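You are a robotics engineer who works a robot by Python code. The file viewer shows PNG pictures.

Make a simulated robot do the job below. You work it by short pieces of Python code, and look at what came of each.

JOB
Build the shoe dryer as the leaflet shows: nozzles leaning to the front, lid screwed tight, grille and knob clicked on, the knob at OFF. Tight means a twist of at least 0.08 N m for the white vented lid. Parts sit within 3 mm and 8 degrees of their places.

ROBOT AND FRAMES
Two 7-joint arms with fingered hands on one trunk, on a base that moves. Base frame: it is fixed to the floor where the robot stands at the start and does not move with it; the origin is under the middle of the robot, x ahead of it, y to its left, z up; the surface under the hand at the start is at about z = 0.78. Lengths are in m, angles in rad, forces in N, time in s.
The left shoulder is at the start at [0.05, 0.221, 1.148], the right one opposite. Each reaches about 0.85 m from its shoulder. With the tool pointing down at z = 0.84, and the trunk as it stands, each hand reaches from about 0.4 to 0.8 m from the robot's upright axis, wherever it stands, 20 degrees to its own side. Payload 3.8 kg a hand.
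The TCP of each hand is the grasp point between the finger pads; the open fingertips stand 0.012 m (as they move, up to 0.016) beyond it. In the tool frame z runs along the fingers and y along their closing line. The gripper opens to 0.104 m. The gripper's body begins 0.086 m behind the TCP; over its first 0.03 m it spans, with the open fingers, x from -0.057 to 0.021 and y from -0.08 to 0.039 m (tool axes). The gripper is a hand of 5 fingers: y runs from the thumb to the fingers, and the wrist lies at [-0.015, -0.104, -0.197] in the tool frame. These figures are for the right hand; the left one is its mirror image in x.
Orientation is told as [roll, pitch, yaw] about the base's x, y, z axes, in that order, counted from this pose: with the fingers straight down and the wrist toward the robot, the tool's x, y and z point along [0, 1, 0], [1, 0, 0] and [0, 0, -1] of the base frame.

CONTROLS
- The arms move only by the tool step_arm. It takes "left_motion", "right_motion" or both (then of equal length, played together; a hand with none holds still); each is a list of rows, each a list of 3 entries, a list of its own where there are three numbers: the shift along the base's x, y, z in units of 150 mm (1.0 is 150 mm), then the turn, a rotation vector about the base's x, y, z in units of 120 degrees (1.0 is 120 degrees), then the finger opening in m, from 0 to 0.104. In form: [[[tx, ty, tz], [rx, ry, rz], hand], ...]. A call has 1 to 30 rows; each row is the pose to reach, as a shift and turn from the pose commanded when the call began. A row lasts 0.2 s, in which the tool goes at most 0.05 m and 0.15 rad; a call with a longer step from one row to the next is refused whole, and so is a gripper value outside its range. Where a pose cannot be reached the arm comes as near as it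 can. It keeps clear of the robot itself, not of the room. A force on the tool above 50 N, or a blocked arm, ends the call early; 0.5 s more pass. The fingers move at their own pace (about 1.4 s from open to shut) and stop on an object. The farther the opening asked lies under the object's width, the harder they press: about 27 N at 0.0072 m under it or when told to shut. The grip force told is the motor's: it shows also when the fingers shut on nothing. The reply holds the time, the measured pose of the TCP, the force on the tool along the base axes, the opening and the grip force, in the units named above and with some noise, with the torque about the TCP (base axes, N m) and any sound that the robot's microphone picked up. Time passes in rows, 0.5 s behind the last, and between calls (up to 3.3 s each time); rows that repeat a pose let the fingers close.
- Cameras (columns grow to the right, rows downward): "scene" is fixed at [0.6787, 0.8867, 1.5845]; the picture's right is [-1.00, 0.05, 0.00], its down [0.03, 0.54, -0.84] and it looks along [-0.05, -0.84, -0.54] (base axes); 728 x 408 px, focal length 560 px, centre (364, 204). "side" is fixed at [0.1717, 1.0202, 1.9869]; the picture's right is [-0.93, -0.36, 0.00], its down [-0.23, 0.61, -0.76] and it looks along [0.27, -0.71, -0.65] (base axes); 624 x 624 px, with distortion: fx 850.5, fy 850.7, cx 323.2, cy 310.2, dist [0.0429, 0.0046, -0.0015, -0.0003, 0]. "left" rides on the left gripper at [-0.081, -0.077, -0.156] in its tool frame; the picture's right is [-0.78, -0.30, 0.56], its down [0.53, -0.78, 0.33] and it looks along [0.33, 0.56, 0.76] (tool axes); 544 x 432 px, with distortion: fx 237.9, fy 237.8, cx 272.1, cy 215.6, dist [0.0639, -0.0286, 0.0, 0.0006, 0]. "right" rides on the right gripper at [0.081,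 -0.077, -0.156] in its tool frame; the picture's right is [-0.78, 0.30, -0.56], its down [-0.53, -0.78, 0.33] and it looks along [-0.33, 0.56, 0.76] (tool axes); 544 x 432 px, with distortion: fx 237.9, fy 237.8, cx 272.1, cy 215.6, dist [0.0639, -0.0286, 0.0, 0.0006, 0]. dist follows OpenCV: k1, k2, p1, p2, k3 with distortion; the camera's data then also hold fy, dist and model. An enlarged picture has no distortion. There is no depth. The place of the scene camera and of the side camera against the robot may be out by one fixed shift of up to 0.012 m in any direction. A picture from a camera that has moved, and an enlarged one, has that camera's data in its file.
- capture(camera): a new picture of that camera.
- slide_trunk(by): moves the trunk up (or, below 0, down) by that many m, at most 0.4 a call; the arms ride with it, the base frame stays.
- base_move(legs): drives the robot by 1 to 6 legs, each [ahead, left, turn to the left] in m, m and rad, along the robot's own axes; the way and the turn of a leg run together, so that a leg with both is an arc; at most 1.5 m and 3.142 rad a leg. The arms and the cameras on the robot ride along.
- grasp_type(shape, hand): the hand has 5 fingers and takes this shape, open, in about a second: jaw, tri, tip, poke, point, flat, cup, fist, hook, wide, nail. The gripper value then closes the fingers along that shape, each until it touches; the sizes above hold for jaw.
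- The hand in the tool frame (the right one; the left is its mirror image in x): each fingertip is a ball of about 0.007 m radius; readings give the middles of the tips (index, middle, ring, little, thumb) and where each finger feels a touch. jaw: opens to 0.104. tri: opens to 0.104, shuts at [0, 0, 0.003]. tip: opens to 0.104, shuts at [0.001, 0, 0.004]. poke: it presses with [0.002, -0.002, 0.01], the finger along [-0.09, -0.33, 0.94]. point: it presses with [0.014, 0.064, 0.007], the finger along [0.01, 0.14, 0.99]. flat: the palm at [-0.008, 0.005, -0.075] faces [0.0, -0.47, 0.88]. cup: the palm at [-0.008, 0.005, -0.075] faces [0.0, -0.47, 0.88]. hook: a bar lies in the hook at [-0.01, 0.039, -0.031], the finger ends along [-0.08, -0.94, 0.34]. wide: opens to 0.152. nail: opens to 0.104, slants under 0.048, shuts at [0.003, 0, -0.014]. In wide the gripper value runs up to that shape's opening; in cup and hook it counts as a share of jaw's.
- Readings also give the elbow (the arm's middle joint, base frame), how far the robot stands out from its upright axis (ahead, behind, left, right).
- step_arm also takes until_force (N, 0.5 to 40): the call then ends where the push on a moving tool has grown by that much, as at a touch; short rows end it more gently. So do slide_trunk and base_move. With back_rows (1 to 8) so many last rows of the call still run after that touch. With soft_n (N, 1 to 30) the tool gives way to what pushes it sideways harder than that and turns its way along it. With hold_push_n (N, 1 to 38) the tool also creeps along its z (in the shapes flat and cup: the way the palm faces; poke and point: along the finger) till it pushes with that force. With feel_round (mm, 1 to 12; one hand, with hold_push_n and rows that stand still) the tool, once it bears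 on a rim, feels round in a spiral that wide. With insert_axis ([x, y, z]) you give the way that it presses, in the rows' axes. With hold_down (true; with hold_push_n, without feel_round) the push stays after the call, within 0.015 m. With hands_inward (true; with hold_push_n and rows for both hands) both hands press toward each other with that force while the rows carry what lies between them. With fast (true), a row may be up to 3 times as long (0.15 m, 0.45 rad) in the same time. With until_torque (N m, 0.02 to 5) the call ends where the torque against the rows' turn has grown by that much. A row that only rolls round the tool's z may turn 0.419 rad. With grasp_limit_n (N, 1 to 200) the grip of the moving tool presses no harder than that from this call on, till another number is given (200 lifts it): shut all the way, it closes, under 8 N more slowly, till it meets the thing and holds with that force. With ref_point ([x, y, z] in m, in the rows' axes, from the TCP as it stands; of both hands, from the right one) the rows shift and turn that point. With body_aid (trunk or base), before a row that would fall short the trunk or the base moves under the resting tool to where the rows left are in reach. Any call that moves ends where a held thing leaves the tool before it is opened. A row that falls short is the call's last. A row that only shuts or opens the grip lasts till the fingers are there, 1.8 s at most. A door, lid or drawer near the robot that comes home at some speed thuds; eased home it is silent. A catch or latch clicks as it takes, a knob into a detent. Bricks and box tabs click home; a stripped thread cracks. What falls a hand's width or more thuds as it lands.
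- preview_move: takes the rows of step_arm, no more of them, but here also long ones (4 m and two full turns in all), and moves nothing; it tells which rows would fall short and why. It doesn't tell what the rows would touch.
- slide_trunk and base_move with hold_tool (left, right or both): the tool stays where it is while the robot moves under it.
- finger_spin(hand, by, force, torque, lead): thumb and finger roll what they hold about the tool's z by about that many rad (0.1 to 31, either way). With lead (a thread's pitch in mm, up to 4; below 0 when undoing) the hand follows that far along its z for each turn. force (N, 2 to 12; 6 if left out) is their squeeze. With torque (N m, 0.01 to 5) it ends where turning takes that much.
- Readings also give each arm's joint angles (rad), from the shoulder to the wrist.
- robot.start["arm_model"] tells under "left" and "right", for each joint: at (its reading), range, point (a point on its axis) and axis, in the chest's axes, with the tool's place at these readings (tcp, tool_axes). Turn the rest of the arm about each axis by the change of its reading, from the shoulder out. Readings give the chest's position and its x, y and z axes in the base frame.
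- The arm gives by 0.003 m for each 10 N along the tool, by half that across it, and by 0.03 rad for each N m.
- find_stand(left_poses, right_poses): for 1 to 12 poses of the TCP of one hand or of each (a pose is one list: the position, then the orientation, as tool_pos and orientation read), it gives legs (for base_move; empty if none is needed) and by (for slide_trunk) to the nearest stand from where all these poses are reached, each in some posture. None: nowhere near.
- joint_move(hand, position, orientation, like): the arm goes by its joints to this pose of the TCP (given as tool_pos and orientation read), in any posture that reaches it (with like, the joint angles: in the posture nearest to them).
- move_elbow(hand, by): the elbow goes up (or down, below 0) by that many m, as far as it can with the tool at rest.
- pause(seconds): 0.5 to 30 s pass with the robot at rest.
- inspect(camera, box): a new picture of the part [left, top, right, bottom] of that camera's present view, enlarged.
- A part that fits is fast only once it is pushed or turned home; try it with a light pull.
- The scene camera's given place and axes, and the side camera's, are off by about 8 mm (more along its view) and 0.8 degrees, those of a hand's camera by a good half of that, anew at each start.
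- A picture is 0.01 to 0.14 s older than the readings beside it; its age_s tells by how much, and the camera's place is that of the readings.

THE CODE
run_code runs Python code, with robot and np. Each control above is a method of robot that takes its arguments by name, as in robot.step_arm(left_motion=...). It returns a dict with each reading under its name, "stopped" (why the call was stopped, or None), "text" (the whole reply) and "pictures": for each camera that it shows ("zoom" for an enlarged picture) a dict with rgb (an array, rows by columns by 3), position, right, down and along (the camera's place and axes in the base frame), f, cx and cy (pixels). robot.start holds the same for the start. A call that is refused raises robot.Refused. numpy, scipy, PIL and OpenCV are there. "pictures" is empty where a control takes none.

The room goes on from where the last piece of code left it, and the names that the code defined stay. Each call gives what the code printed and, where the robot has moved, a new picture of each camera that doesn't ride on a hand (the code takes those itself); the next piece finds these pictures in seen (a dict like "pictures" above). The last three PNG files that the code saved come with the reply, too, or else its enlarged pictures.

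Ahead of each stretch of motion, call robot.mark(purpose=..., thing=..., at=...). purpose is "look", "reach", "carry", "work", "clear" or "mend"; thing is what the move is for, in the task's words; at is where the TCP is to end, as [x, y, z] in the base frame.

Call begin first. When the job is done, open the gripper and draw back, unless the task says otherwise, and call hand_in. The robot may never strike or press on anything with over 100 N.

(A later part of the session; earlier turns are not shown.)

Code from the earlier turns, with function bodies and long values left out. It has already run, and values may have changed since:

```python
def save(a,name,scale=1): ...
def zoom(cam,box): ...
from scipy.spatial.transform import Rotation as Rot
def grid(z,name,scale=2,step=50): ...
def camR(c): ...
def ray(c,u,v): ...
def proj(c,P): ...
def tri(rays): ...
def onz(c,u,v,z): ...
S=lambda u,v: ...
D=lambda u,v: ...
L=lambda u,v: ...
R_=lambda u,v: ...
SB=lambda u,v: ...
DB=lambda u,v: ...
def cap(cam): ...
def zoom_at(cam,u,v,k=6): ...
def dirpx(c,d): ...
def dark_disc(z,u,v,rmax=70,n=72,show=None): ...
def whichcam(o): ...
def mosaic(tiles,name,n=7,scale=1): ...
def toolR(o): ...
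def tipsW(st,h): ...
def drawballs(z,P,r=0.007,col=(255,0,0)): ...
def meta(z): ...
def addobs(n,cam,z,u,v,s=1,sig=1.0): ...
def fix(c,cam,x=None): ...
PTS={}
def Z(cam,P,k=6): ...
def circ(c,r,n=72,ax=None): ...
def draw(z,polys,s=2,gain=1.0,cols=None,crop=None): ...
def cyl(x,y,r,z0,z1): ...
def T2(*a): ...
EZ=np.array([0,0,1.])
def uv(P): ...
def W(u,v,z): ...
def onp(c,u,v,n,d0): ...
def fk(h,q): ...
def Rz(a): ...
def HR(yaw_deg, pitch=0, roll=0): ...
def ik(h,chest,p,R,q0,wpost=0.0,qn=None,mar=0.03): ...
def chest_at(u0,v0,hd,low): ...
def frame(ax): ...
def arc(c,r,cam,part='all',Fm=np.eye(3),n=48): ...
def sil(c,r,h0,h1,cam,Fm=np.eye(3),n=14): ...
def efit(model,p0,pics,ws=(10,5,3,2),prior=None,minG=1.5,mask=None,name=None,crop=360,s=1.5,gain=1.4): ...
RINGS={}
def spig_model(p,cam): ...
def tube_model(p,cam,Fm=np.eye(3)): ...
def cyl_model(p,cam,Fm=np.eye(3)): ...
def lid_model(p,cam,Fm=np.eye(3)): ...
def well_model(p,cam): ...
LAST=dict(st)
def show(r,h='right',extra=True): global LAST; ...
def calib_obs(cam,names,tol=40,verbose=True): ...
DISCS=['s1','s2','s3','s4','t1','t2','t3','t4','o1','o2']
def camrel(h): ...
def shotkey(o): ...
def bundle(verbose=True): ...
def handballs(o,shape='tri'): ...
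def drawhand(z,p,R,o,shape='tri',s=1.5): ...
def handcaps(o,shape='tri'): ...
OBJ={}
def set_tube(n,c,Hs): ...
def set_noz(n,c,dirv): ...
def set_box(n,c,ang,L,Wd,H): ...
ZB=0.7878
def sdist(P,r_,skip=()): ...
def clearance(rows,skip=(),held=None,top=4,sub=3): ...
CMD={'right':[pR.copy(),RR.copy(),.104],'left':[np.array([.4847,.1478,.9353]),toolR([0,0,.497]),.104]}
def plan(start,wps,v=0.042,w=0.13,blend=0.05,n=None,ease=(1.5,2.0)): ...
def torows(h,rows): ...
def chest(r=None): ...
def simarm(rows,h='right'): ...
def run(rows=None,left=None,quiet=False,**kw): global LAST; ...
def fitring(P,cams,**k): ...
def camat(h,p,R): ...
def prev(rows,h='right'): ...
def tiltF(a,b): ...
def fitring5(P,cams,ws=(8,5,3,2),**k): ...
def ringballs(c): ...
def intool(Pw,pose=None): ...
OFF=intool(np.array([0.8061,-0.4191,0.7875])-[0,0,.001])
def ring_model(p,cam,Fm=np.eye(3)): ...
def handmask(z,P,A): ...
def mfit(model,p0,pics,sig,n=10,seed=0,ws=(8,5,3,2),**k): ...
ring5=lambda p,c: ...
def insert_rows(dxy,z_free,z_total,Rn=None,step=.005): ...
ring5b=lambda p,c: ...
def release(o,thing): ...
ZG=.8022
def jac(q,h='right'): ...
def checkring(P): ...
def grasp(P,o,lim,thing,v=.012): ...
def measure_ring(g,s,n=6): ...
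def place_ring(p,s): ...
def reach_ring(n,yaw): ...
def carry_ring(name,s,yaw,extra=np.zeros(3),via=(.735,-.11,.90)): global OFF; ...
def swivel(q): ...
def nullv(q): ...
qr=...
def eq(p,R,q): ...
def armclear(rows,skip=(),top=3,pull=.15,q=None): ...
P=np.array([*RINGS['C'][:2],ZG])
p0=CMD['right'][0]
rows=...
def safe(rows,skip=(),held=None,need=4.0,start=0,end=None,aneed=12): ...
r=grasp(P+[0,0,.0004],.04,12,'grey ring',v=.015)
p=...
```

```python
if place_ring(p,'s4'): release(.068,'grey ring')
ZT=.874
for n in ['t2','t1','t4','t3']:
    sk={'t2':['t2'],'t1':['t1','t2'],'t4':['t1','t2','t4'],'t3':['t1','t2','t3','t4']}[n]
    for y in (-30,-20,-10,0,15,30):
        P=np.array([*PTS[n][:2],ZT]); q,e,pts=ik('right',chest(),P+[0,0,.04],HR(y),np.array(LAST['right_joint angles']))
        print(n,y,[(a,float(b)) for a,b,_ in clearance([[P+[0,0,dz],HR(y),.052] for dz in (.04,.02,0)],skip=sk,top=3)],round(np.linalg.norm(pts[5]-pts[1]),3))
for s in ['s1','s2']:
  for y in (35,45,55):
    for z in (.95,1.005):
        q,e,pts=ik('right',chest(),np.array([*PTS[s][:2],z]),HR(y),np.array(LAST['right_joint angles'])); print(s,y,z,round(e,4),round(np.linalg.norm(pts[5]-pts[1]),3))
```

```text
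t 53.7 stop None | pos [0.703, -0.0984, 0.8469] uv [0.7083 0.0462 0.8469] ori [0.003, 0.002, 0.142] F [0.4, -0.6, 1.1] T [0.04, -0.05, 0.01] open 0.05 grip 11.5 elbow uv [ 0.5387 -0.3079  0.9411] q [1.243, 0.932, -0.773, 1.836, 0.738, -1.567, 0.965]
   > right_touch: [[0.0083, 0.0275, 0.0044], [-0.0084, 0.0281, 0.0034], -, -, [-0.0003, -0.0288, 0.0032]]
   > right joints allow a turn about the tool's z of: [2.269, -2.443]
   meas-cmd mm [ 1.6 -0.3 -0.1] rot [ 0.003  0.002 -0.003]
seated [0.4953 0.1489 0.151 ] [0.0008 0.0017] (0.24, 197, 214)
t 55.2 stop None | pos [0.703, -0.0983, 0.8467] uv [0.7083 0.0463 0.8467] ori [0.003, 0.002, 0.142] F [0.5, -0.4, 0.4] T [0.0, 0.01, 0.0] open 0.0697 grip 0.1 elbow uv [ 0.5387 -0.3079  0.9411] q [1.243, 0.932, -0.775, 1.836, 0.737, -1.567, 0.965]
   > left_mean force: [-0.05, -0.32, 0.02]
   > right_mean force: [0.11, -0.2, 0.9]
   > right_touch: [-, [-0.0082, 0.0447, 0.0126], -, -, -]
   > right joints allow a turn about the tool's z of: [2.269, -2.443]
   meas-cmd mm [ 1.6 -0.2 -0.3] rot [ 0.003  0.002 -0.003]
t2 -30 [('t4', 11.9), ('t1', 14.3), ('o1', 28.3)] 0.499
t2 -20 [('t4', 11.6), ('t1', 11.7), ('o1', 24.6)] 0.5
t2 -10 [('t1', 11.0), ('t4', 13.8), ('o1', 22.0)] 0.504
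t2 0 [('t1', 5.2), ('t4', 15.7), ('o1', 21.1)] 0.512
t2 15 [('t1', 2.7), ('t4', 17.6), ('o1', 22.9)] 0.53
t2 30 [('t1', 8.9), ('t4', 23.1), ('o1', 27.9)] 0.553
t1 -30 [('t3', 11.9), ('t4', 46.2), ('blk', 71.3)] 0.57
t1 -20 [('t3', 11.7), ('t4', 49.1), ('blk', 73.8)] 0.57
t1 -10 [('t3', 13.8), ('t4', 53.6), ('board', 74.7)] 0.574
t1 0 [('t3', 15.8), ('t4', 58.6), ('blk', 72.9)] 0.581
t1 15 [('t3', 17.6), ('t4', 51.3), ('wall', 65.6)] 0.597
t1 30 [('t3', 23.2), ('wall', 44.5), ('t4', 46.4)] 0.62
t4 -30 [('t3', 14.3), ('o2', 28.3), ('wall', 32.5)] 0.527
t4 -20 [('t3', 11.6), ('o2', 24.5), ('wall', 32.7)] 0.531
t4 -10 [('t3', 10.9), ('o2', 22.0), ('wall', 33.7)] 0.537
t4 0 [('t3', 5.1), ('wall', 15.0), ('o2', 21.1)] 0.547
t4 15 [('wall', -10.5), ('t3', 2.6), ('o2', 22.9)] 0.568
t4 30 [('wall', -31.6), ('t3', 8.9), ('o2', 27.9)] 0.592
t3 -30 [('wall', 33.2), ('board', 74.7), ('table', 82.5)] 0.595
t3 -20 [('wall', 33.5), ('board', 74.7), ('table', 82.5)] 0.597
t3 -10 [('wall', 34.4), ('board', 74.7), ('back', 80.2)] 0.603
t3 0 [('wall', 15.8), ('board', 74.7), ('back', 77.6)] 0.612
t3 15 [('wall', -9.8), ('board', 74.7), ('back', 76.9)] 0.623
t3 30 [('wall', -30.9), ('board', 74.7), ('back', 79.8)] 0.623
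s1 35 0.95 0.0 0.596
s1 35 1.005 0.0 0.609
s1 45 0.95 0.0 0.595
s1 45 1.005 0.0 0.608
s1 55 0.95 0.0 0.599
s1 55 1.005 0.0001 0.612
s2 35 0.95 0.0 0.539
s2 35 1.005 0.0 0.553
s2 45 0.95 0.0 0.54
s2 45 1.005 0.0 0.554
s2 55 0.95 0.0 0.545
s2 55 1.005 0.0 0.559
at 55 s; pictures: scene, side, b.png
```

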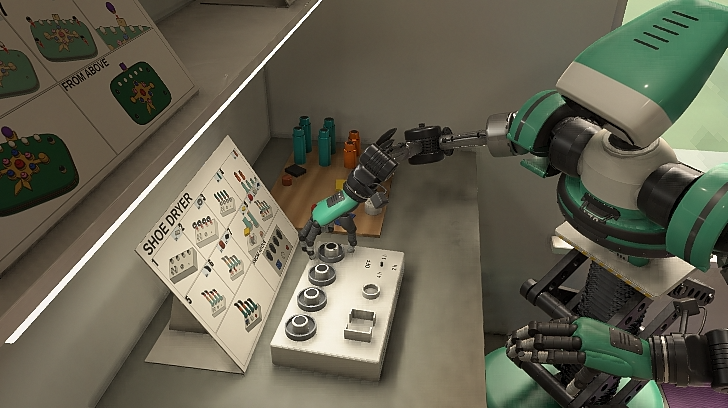

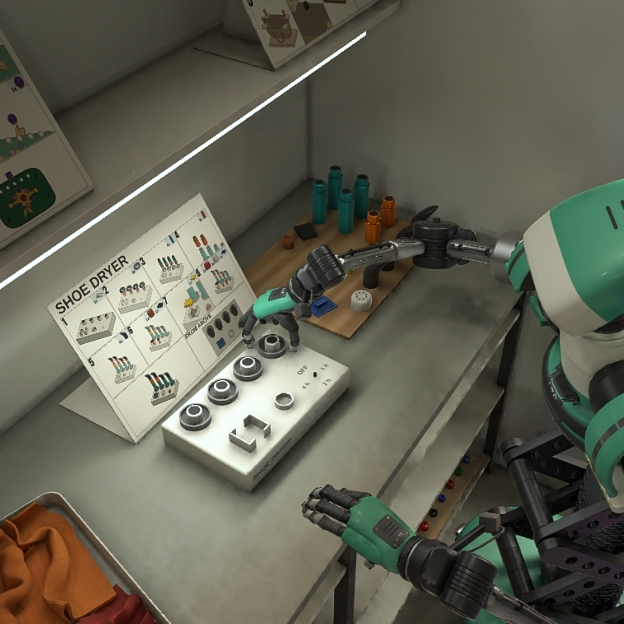

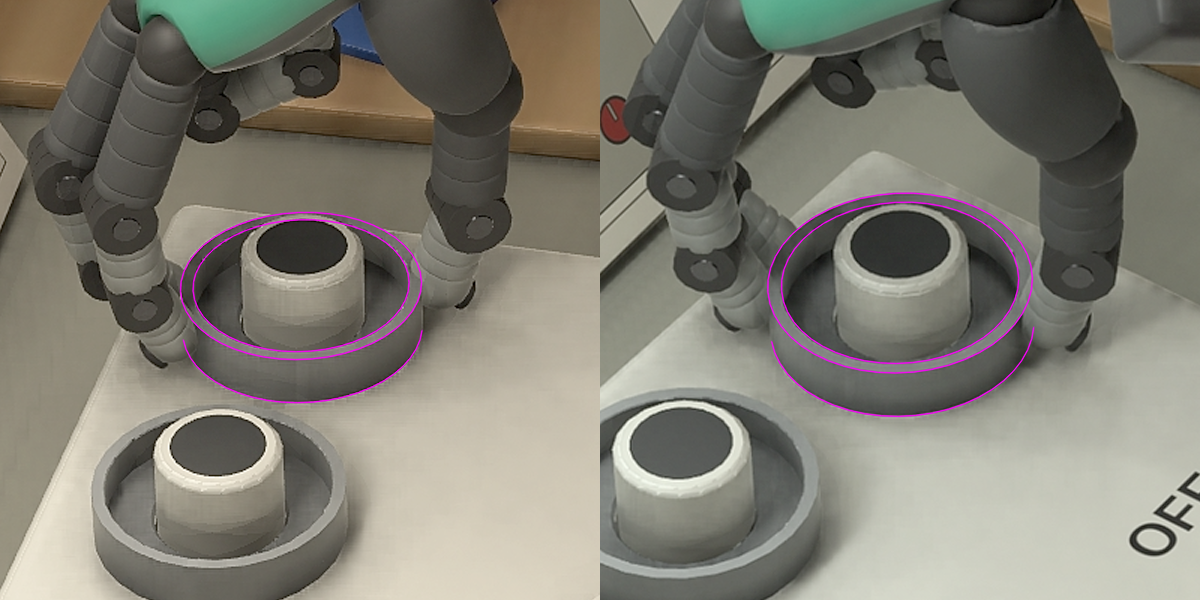

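```python
def tube5(Hs):
    return lambda p,c:tube_model([*p[:3],.018,Hs+.0003,.01455,Hs+.0202,.0109],c,tiltF(*p[3:5]))
def checktube(n,Hs):
    c=np.array([*PTS[n][:2],ZB]); pics=[Z(k,c+[0,0,Hs*.6]) for k in ('scene','side')]
    p,info,t=efit(lambda p,cam:tube5(Hs)([*p,ZB,0,0],cam),c[:2],pics,ws=(4,3,2),mask=handmask,crop=600)
    z=Z('right',c+[0,0,Hs],4); t.append(draw(z,tube5(Hs)([*c,0,0],z['position']),s=1.5,gain=1.5,crop=(c+[0,0,Hs],600))); mosaic(t,'a.png',3)
    print('tube off',(p-c[:2])*1000,info); return np.linalg.norm(p-c[:2])<.0012 and info[1]>.55*info[2] and info[1]>40
def reach_tube(n,yaw,Hs,lift,vias):
    P=np.array([*PTS[n][:2],ZB+Hs-.0038]); p0=CMD['right'][0]
    rows=plan(CMD['right'],[(p0+[0,0,lift],None,None)]+vias+[(P+[0,0,.075],HR(yaw),.052),(P+[0,0,.046],None,None)],blend=[.02]+[.08]*len(vias)+[.04],ease=(1.5,3))
    if not safe(rows,start=2): print('NOT SAFE'); return P,False
    robot.mark(purpose='reach',thing='teal tube' if n[0]=='t' else 'orange extension',at=P.tolist()); r=run(rows); return P,checktube(n,Hs)
P,ok=reach_tube('t1',0,.09,.05,[(W(.77,-.16,.945),HR(10),.06)]); print(ok)
```

```text
n 17 hand [('t1', 18.7, 14), ('t2', 25.9, 14), ('s4', 52.3, 0), ('ring4', 54.1, 0)] 
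  arm0 ([('n1', 42, 0), ('n2', 55, 0), ('wall', 74, 10)], 'ikerr 0.0000 dmax 0.583', array([ 1.28,  1.51, -0.62,  0.92,  1.27, -1.2 ,  0.06]), array([ 0.484, -0.439,  1.035]), 70) 
  armP ([('n1', 40, 1), ('n2', 52, 2), ('n3', 79, 4)], 'ikerr 0.0000 dmax 0.583', array([ 0.95,  1.31,  0.1 ,  0.92,  0.9 , -1.36, -0.03]), array([ 0.498, -0.417,  0.995]), 45)
t 59.0 stop None | pos [0.8006, -0.6077, 0.9202] uv [ 0.9072 -0.4327  0.9202] ori [0.002, 0.005, -0.199] F [0.2, 0.1, 0.0] T [0.01, 0.03, 0.0] open 0.0526 grip 0.1 elbow uv [ 0.4856 -0.4375  1.0285] q [1.145, 1.494, -0.442, 0.92, 1.239, -1.225, 0.047]
   > right joints allow a turn about the tool's z of: [1.396, -0.524]
   meas-cmd mm [0.8 1.  0.2] rot [0.003 0.004 0.005]
tube off [-0.1994  0.5893] (0.26, 258, 272)
True
at 59 s; pictures: scene, side, a.png
```

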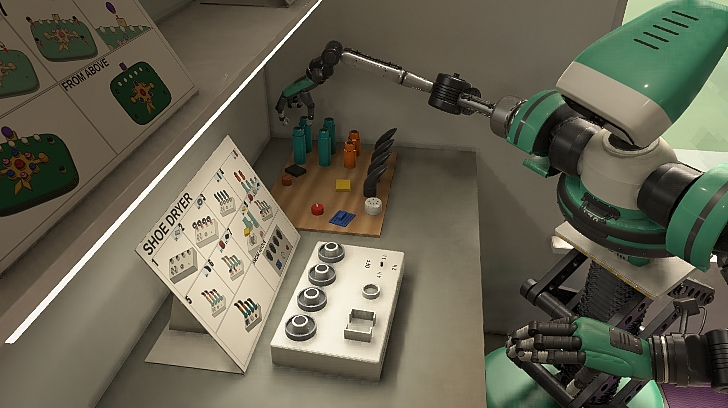

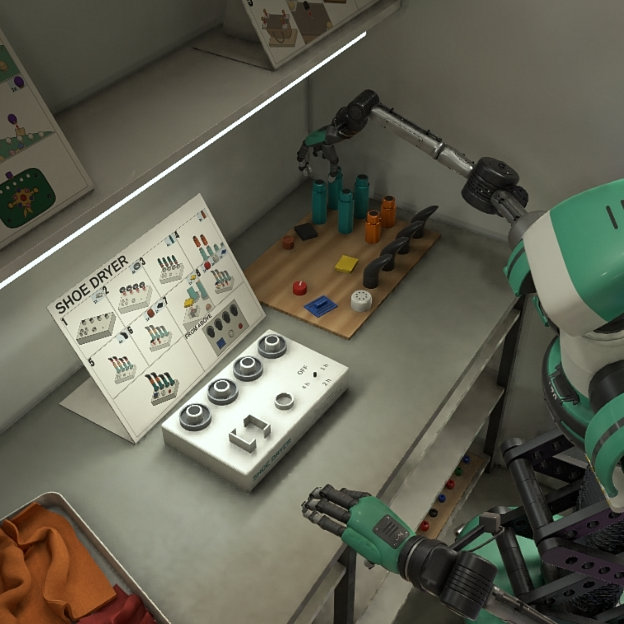

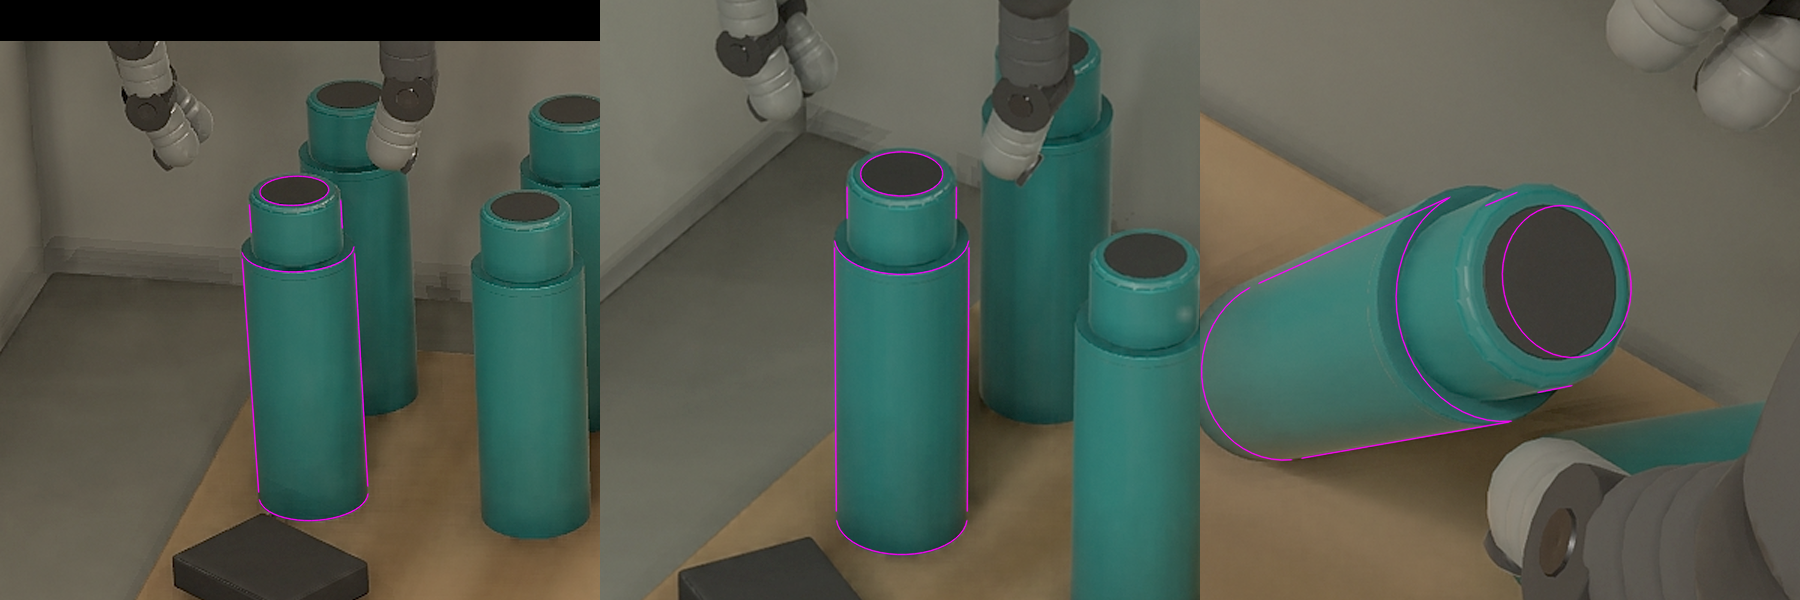

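```python
calib_obs('right',DISCS,tol=50); calib_obs('left',DISCS)
bundle()
```

```text
right t1 off px [-15.4   1. ] mm [-2.25  0.15]
right t2 off px [-25.2  13.9] mm [-2.9  1.6]
right t4 off px [-13.3  15.7] mm [-1.76  2.07]
left s1 off px [ 3.  -8.6] mm [ 1.17 -3.41]
left s2 off px [ 3. -9.] mm [ 1.12 -3.42]
left s3 off px [ 3.2 -9.3] mm [ 1.18 -3.4 ]
left s4 off px [ 3.5 -9.5] mm [ 1.21 -3.33]
scene [ 0.0009 -0.0128  0.0139  0.0029 -0.0063 -0.0108]
side [-0.0003 -0.0044  0.0036 -0.      0.0036 -0.001 ]
left [-0.0029 -0.0004 -0.0059  0.002  -0.0004  0.0028]
right [-0.0013 -0.0023 -0.0023 -0.0017 -0.004  -0.0032]
left [-0.42 -0.1  -0.23  0.56 -0.51 -0.5 ]
left [-0.12  0.36  0.02 -0.85 -0.24  0.35]
left [-0.01  0.36  0.16 -1.12 -0.18  0.09]
left [-0.58 -0.4  -0.58  1.25 -0.39 -0.51]
left [ 0.74 -0.07  0.04  0.41  0.96  0.78]
left [ 0.29 -0.16  0.42 -0.07  0.36  0.05]
right [-0.26 -0.53  0.93  0.3  -0.44  0.74]
right [ 0.15 -0.47  0.01  0.13  0.43  0.91]
right [-0.37 -0.05 -0.25  0.88 -1.14 -1.29]
right [-0.21 -0.03 -1.18 -0.68  0.32 -0.1 ]
right [ 0.08  0.77 -0.46 -0.86  0.09  0.  ]
right [ 0.57  0.23  0.86  0.05  0.33 -0.6 ]
s1 [0.7571 0.1244 0.8591] moved [-1.9135 -0.172   1.4851] sd [0.7183 0.7069 0.7725]
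s4 [ 0.7017 -0.0967  0.8591] moved [-1.2725  0.4679  1.4589] sd [0.5963 0.6539 0.7563]
t3 [ 0.7843 -0.6789  0.8998] moved [-0.9882  3.7557  2.1033] sd [0.9431 1.015  0.9899]
o1 [ 0.6514 -0.577   0.8646] moved [-0.4484  2.5909  2.0171] sd [0.7764 0.8509 0.9648]
lid [ 0.5969 -0.3351  0.818 ] moved [-0.4905  1.1161  1.7814] sd [0.6266 0.6836 0.8297]
km [ 0.7398 -0.3337  0.8067] moved [-1.1465  1.4717  1.9535] sd [0.7687 0.8514 0.9918]
rms 0.41521871456299153 []
at 59 s; pictures: 472_zoom.png, 473_zoom.png, 474_zoom.png
```

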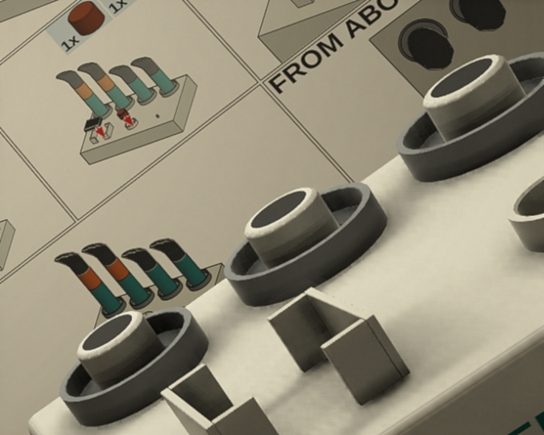

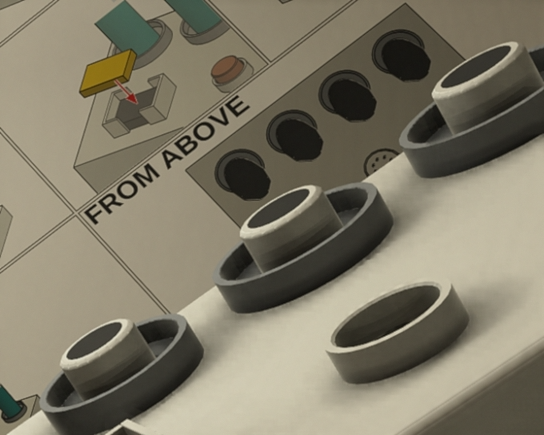

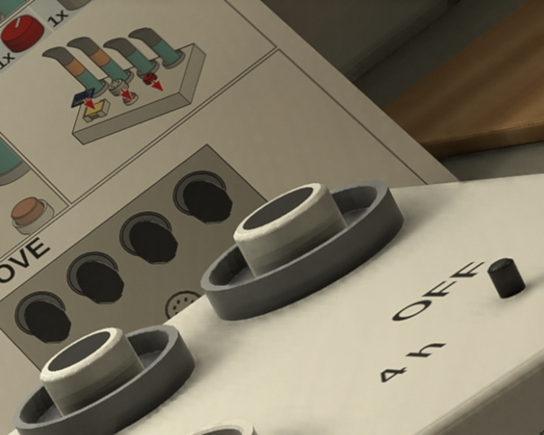

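```python
def shift(x,y): return np.array([-.001,np.interp(y,[-.68,-.33,-.1,.12],[.0035,.0013,.0005,-.0002]),np.interp(y,[-.33,-.1],[.002,.0015])])
for n in OBJ: OBJ[n]=[(c[0]+s[0],c[1]+s[1],c[2],c[3]+s[2],c[4]+s[2]) for c in OBJ[n] for s in [shift(c[0],c[1])]]
ZB=PTS['t1'][2]-.1102; ZU=PTS['s1'][2]-.0243; print(ZB,ZU)
UC=(PTS['s1']+PTS['s4'])/2; uy=np.arctan2(*(PTS['s1']-PTS['s4'])[1::-1])-np.pi/2; UU=np.array([np.cos(uy),np.sin(uy),0]);UV_=np.array([-np.sin(uy),np.cos(uy),0]); print('unit yaw',np.degrees(uy))
for n in ['t1','t2','t3','t4']: set_tube(n,[*PTS[n][:2],ZB],.09)
for n in ['o1','o2']: set_tube(n,[*PTS[n][:2],ZB],.055)
print(checktube('t1',.09))
def grasp2(P,o,lim,thing,dz,v=.018):
    p0=CMD['right'][0]
    rows=plan(CMD['right'],[([P[0],P[1],p0[2]-dz],None,None),(P,None,None)],v=v,ease=(1,2),blend=.01); rows.append([np.array(P,float),rows[-1][1],o])
    robot.mark(purpose='reach',thing=thing,at=list(map(float,P))); r=run(rows,grasp_limit_n=lim); print('   tips',r['right_fingertips']); return r
def measure_tube(g,Hs,cams=('scene','side'),n=4,tilt=(0,0)):
    pics=[Z(c,g+[0,0,Hs*.55],6 if c=='side' else 5.5) for c in cams]
    p,info,t=mfit(tube5(Hs),[*g,*tilt],pics,np.array([.0012,.0012,.001,.02,.02]),n=n,mask=handmask,crop=640); print('tube',p,info)
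    z=Z('right',g+[0,0,Hs*.4],3); mosaic(t+[draw(z,tube5(Hs)(p,z['position']),s=1.5,gain=1.5,crop=(g+[0,0,Hs*.4],640))],'a.png',3); return p,info
P=np.array([*PTS['t1'][:2],ZB+.0862])-.0005*HR(0)[:,1]
r=grasp2(P,.02,18,'teal tube',.012)
p,info=measure_tube(np.array([*PTS['t1'][:2],ZB]),.09)
```

```text
0.7895309842619068 0.8347840322253972
unit yaw -14.081657950745962
tube off [-0.003  -0.2002] (0.26, 247, 271)
True
t 61.4 stop None | pos [0.7974, -0.6059, 0.8756] uv [ 0.9037 -0.4316  0.8756] ori [0.0, 0.002, -0.205] F [-0.4, 0.2, 0.7] T [0.02, -0.01, -0.01] open 0.029 grip 17.3 elbow uv [ 0.472  -0.4537  1.041 ] q [0.953, 1.599, -0.565, 0.997, 1.459, -1.03, 0.124]
   > right_touch: [[0.0069, 0.0174, 0.0041], [-0.0085, 0.016, 0.0042], -, -, [0.0011, -0.0167, 0.002]]
   > right joints allow a turn about the tool's z of: [1.396, -0.524]
   meas-cmd mm [-0.8 -0.5 -0.1] rot [ 0.     0.002 -0.001]
   tips [[0.0096, 0.0205, 0.0036], [-0.0091, 0.0209, 0.004], [-0.0251, -0.0064, -0.0595], [-0.0357, -0.0087, -0.0646], [0.0003, -0.0217, 0.0021]]
tube [ 0.7972 -0.6063  0.7905 -0.0218  0.0136] (0.26, 212, 252)
at 61 s; pictures: scene, side, a.png
```

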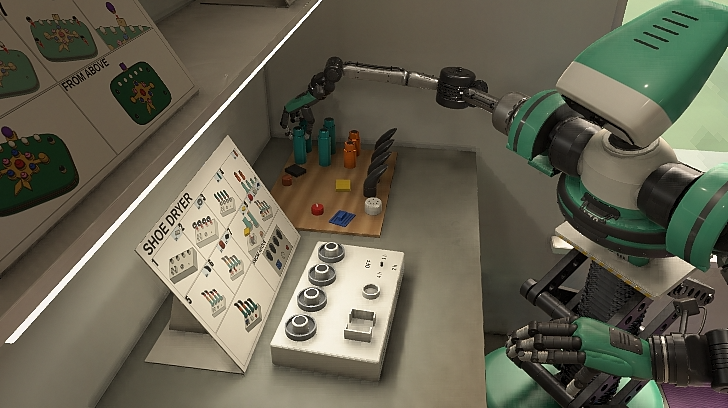

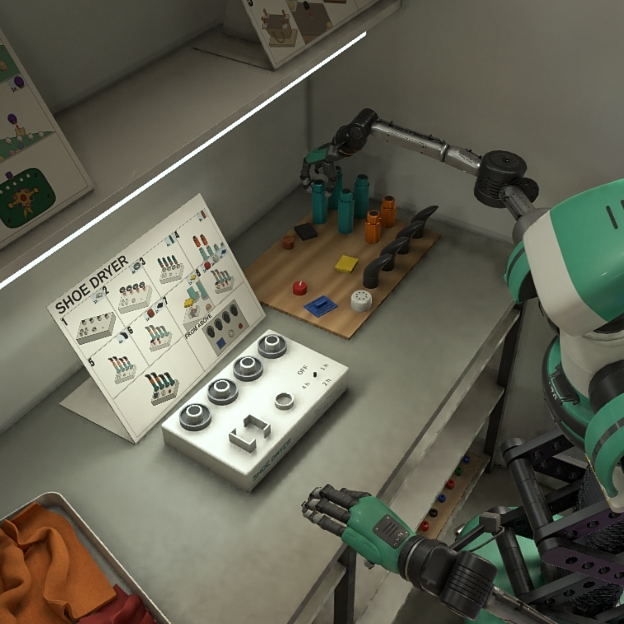

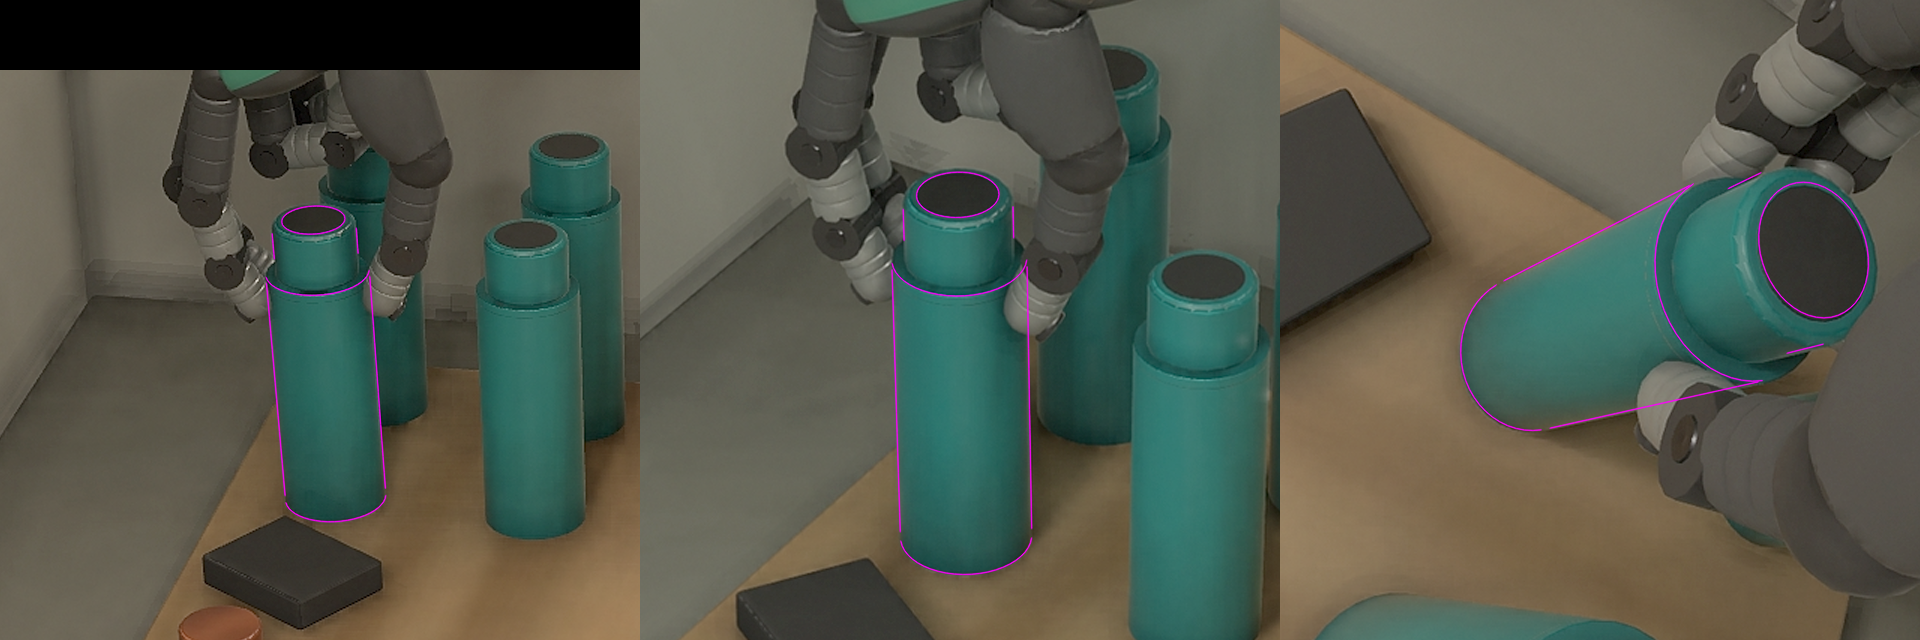

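```python
def upright(R,ax_tool):
    a=R@ax_tool; c=np.cross(a,EZ); return Rot.from_rotvec(c/np.linalg.norm(c)*np.arcsin(np.linalg.norm(c))).as_matrix()@R if np.linalg.norm(c)>1e-9 else R
def tubeballs(off,ax,Hs): return np.array([[*(off+ax*h),.018] for h in np.linspace(.018,Hs,5)]+[[*(off+ax*.004+.014*np.array([np.cos(a),np.sin(a),0])),.004] for a in np.linspace(0,6.28,8,endpoint=False)])
def carry_tube(name,p,Hs,top,yaw,vias,thing,hov=.007,lift=.045,skip=()):
    global OFF,AX
    OFF=intool(p[:3]); AX=CMD['right'][1].T@tiltF(*p[3:5])[:,2]; OBJ.pop(name,None)
    R1=upright(HR(yaw),AX); H1=top+[0,0,hov]-R1@OFF; p0=CMD['right'][0]
    rows=plan(CMD['right'],[(p0+[0,0,lift],None,None)]+vias+[(H1+[0,0,.022],R1,None),(H1,None,None)],blend=[.025]+[.08]*len(vias)+[.02],ease=(1.5,4))
    if not safe(rows,held=tubeballs(OFF,AX,Hs),start=1,skip=skip): print('NOT SAFE'); return None,None
    robot.mark(purpose='carry',thing=thing,at=(H1-[0,0,.028]).tolist()); r=run(rows)
    p,info=measure_tube(CMD['right'][0]+R1@OFF,Hs); print('off mm',(p[:3]-top)*1000); return p,info
p,info=carry_tube('t1',p,.09,PTS['s1'],45,[(W(.74,-.10,.972),HR(22),None)],'teal tube')
```

```text
n 22 hand [('s1', 6.9, 20), ('ring1', 17.9, 20), ('s4', 28.5, 13), ('s3', 28.6, 15)] 
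  arm0 ([('n1', 66, 12), ('n2', 69, 12), ('wall', 71, 4)], 'ikerr 0.0000 dmax 0.593', array([ 1.82,  0.24, -1.01,  0.82,  0.92, -1.33,  0.4 ]), array([ 0.516, -0.092,  1.039]), 60) 
  armP ([('n1', 52, 12), ('n2', 60, 11), ('wall', 72, 4)], 'ikerr 0.0000 dmax 0.593', array([ 1.74,  0.18, -0.78,  0.82,  0.71, -1.39,  0.34]), array([ 0.508, -0.08 ,  1.021]), 47)
t 66.2 stop None | pos [0.7603, 0.1239, 0.9504] uv [0.7194 0.2755 0.9504] ori [0.025, -0.007, 0.58] F [0.2, -0.8, -0.7] T [-0.04, -0.01, 0.02] open 0.0277 grip 18.1 elbow uv [ 0.5116 -0.083   1.0249] q [1.763, 0.183, -0.817, 0.801, 0.749, -1.379, 0.339]
   > right_touch: [[0.0073, 0.0164, 0.0041], [-0.008, 0.017, 0.0046], -, -, [0.0001, -0.0172, 0.0017]]
   > right joints allow a turn about the tool's z of: [0.698, -0.524]
   meas-cmd mm [ 2.7  0.3 -0.9] rot [-0.     0.002 -0.001]
tube [ 0.7594  0.1251  0.8645  0.0326 -0.0056] (0.6, 120, 166)
off mm [2.3006 0.7604 5.397 ]
at 66 s; pictures: scene, side, a.png
```

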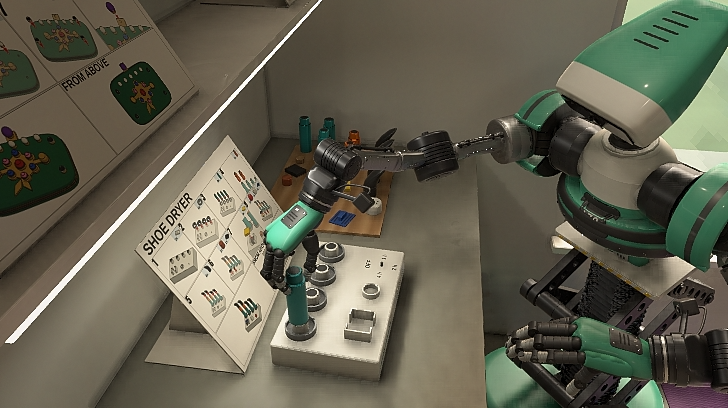

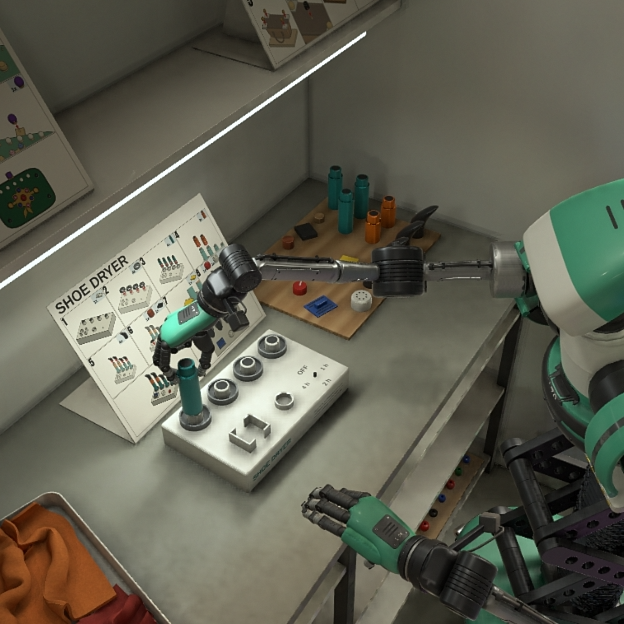

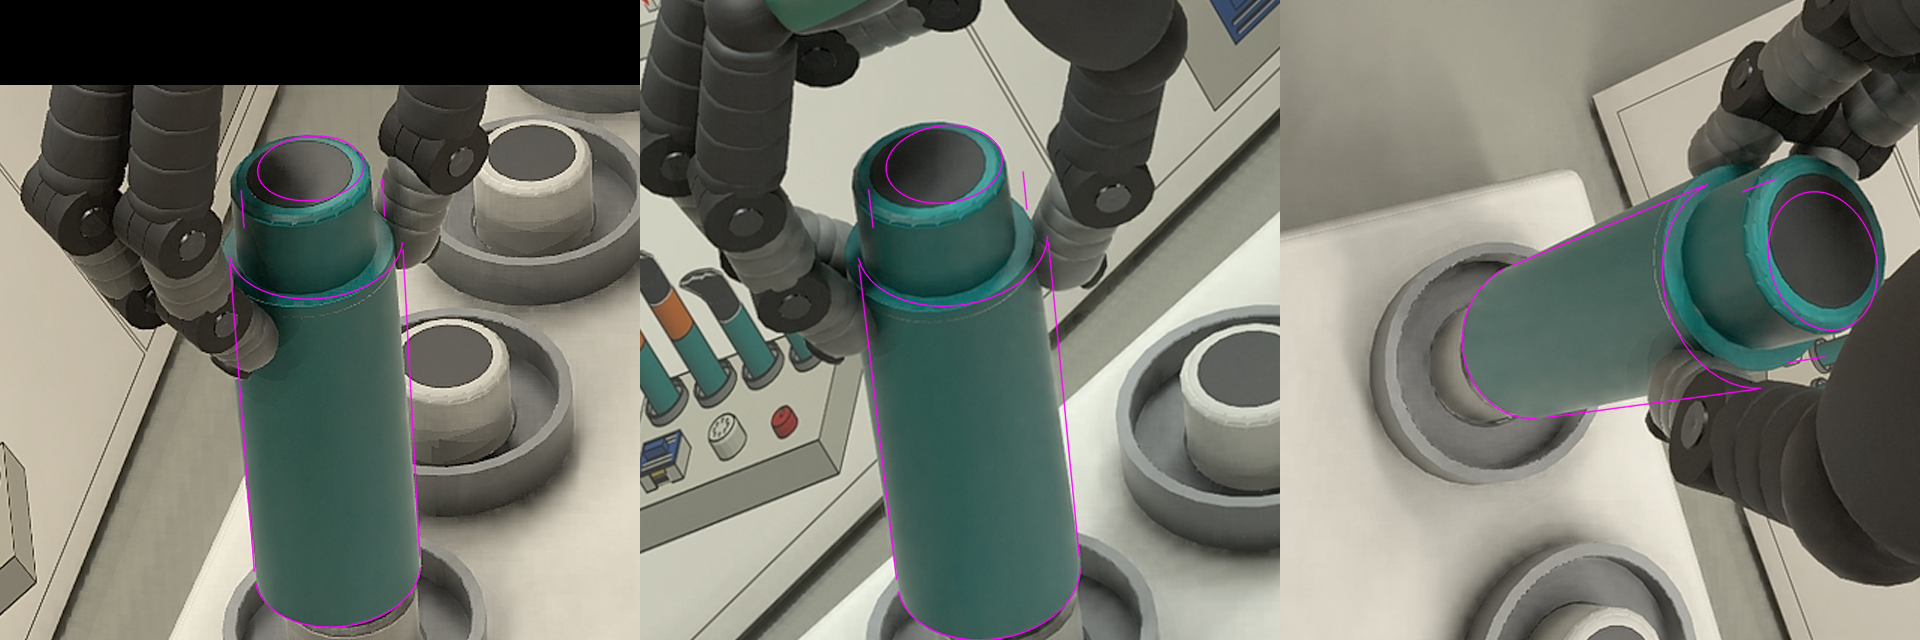

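```python
def find_disc(Pg,cams=('scene','side')):
    rays=[]
    for c in cams:
        z=Z(c,Pg); u,v=proj(z,Pg)
        try: e,pts,s=dark_disc(z,u,v,rmax=90)
        except Exception: continue
        rays.append(ray(z,*e[0]))
    return tri(rays)
def measure_tube(g,Hs,cams=('scene','side'),n=4,tilt=(0,0),base=None):
    H=Hs+.0202; top,e=find_disc(g+[0,0,H]); 
    pics=[Z(c,g+[0,0,Hs*.55],6 if c=='side' else 5) for c in cams]
    def model(q,cam):
        Fm=tiltF(*q[3:5]); return tube5(Hs)([*(q[:3]-H*Fm[:,2]),*q[3:5]],cam)
    if e.max()>.001: print('disc poor',e); top=g+[0,0,H]
    q,info,t=mfit(model,[*top,*tilt],pics,np.array([.0001,.0001,.0001,.025,.025]),n=n,ws=(12,8,5,3,2),mask=handmask,crop=700)
    p=np.array([*(q[:3]-H*tiltF(*q[3:5])[:,2]),*q[3:5]]); print('tube',p,info,'top vs disc',np.round((q[:3]-top)*1000,1))
    z=Z('right',g+[0,0,Hs*.4],3); mosaic(t+[draw(z,tube5(Hs)(p,z['position']),s=1.5,gain=1.5,crop=(g+[0,0,Hs*.4],700))],'a.png',3); return p,info
p,info=measure_tube(CMD['right'][0]+CMD['right'][1]@OFF,.09); print((p[:3]-PTS['s1'])*1000)
c=np.array([*PTS['t1'][:2],ZB]); save(np.hstack([draw(Z(k,c),cyl(c[0],c[1],.0145,ZB,ZB+.005),s=3,gain=1.5,crop=(c,500)) for k in ('scene','side')]),'b.png')
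```

```text
tube [0.7591 0.1253 0.865  0.0101 0.0156] (0.26, 227, 247) top vs disc [ 7.1 -8.3 -7.8]
[1.9504 0.973  5.9427]
at 66 s; pictures: b.png
```

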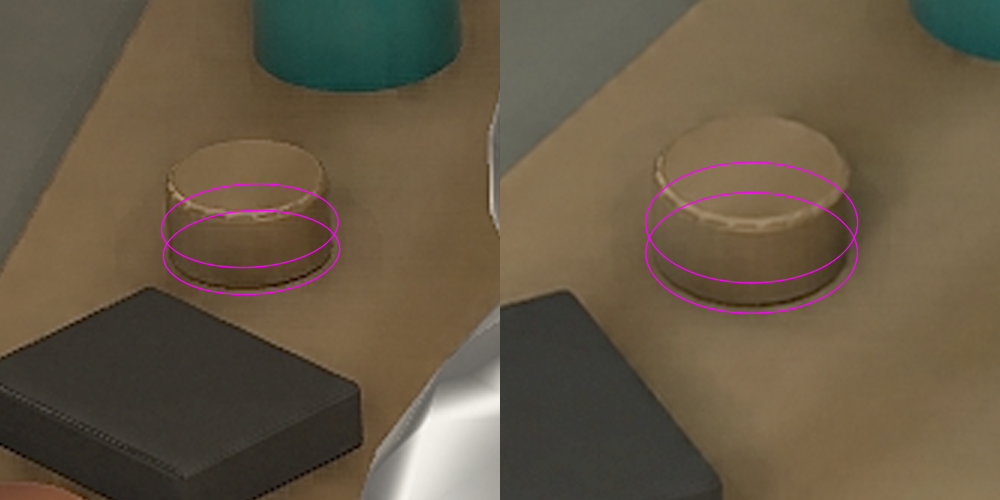

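View /workdir/runs/start0/a.png

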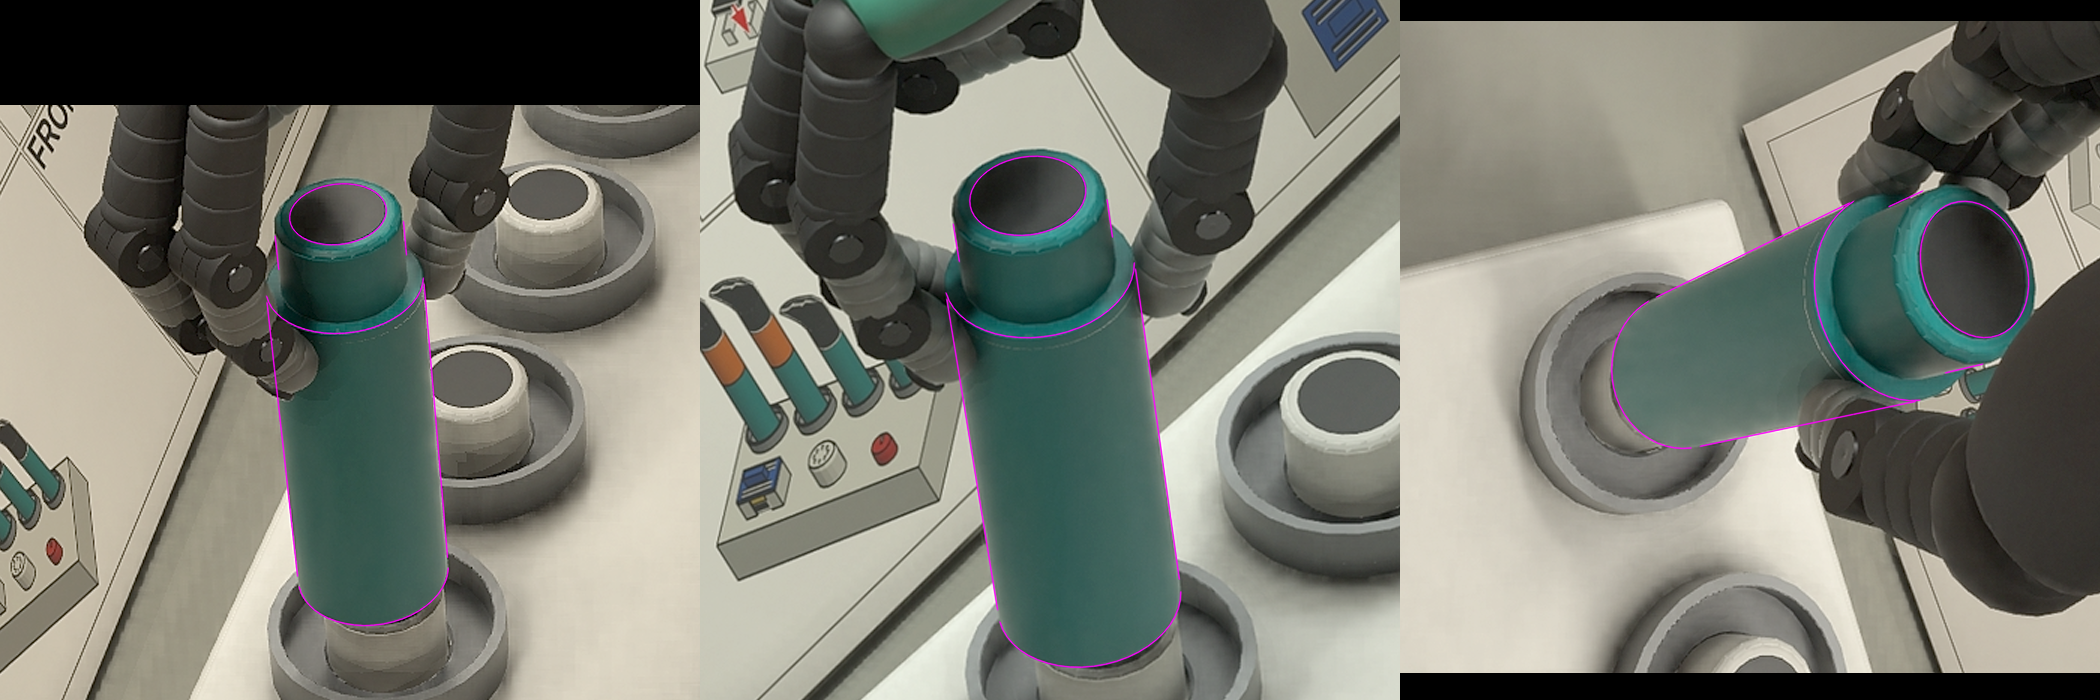

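```python
def align_rows(p,target_xy,z_top,z_seat,bias=(0,0),gap=.003,step=.005,Rfix=None):
    p0,R,o=CMD['right']; off=R.T@(p[:3]-p0); ax=R.T@tiltF(*p[3:5])[:,2]
    Rn=upright(R,ax) if Rfix is None else Rfix; xy=np.array(target_xy[:2])+bias
    z1=min(p[2]-.0005,z_top+gap); n=max(1,int(np.ceil((z1-z_seat)/step)))
    return [[np.array([*xy,z])-Rn@off,Rn,o] for z in [z1]+list(np.linspace(z1,z_seat,n+1)[1:])]
def seat_tube(p,top,zseat,Hs,thing,bias=(0,0),over=.001):
    rows=align_rows(p,top,top[2],zseat-over,bias)
    robot.mark(purpose='carry',thing=thing,at=rows[-1][0].tolist()); r=run(rows,until_force=8)
    g=np.array([*top[:2],zseat]); H=Hs+.0202
    pics=[Z(c,g+[0,0,Hs*.6],6 if c=='side' else 5) for c in ('scene','side')]
    def model(q,cam): return tube5(Hs)(q,cam)[1:]
    q,info,t=mfit(model,[*g,0,0],pics,np.array([.0005,.0005,.001,.01,.01]),n=3,ws=(8,5,3,2),mask=handmask,crop=700)
    e=(q[:3]-g)*1000; print('seated mm',e,'tilt',q[3:],info); mosaic(t,'b.png',2)
    return np.abs(e).max()<1.5 and np.abs(q[3:]).max()<.04 and info[1]>100
ok=seat_tube(p,PTS['s1'],ZU+.003,.09,'teal tube',bias=(.0007,.0002)); print(ok)
```

```text
t 68.0 stop None | pos [0.7569, 0.1255, 0.9237] uv [0.7157 0.2764 0.9237] ori [0.005, -0.019, 0.581] F [0.6, -0.8, 2.1] T [0.02, 0.0, 0.05] open 0.0277 grip 18.0 elbow uv [ 0.5137 -0.0922  1.0091] q [1.703, 0.229, -0.874, 0.901, 0.752, -1.347, 0.394]
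   > right_touch: [[0.0073, 0.0172, 0.0037], [-0.0082, 0.0169, 0.0049], -, -, [0.0008, -0.0165, 0.0019]]
   > right joints allow a turn about the tool's z of: [0.873, -0.698]
   meas-cmd mm [1.9 1.8 0.6] rot [-0.    -0.003 -0.   ]
seated mm [0.1283 0.1697 1.2954] tilt [-0.0023 -0.0076] (0.27, 177, 205)
True
at 68 s; pictures: scene, side, b.png
```

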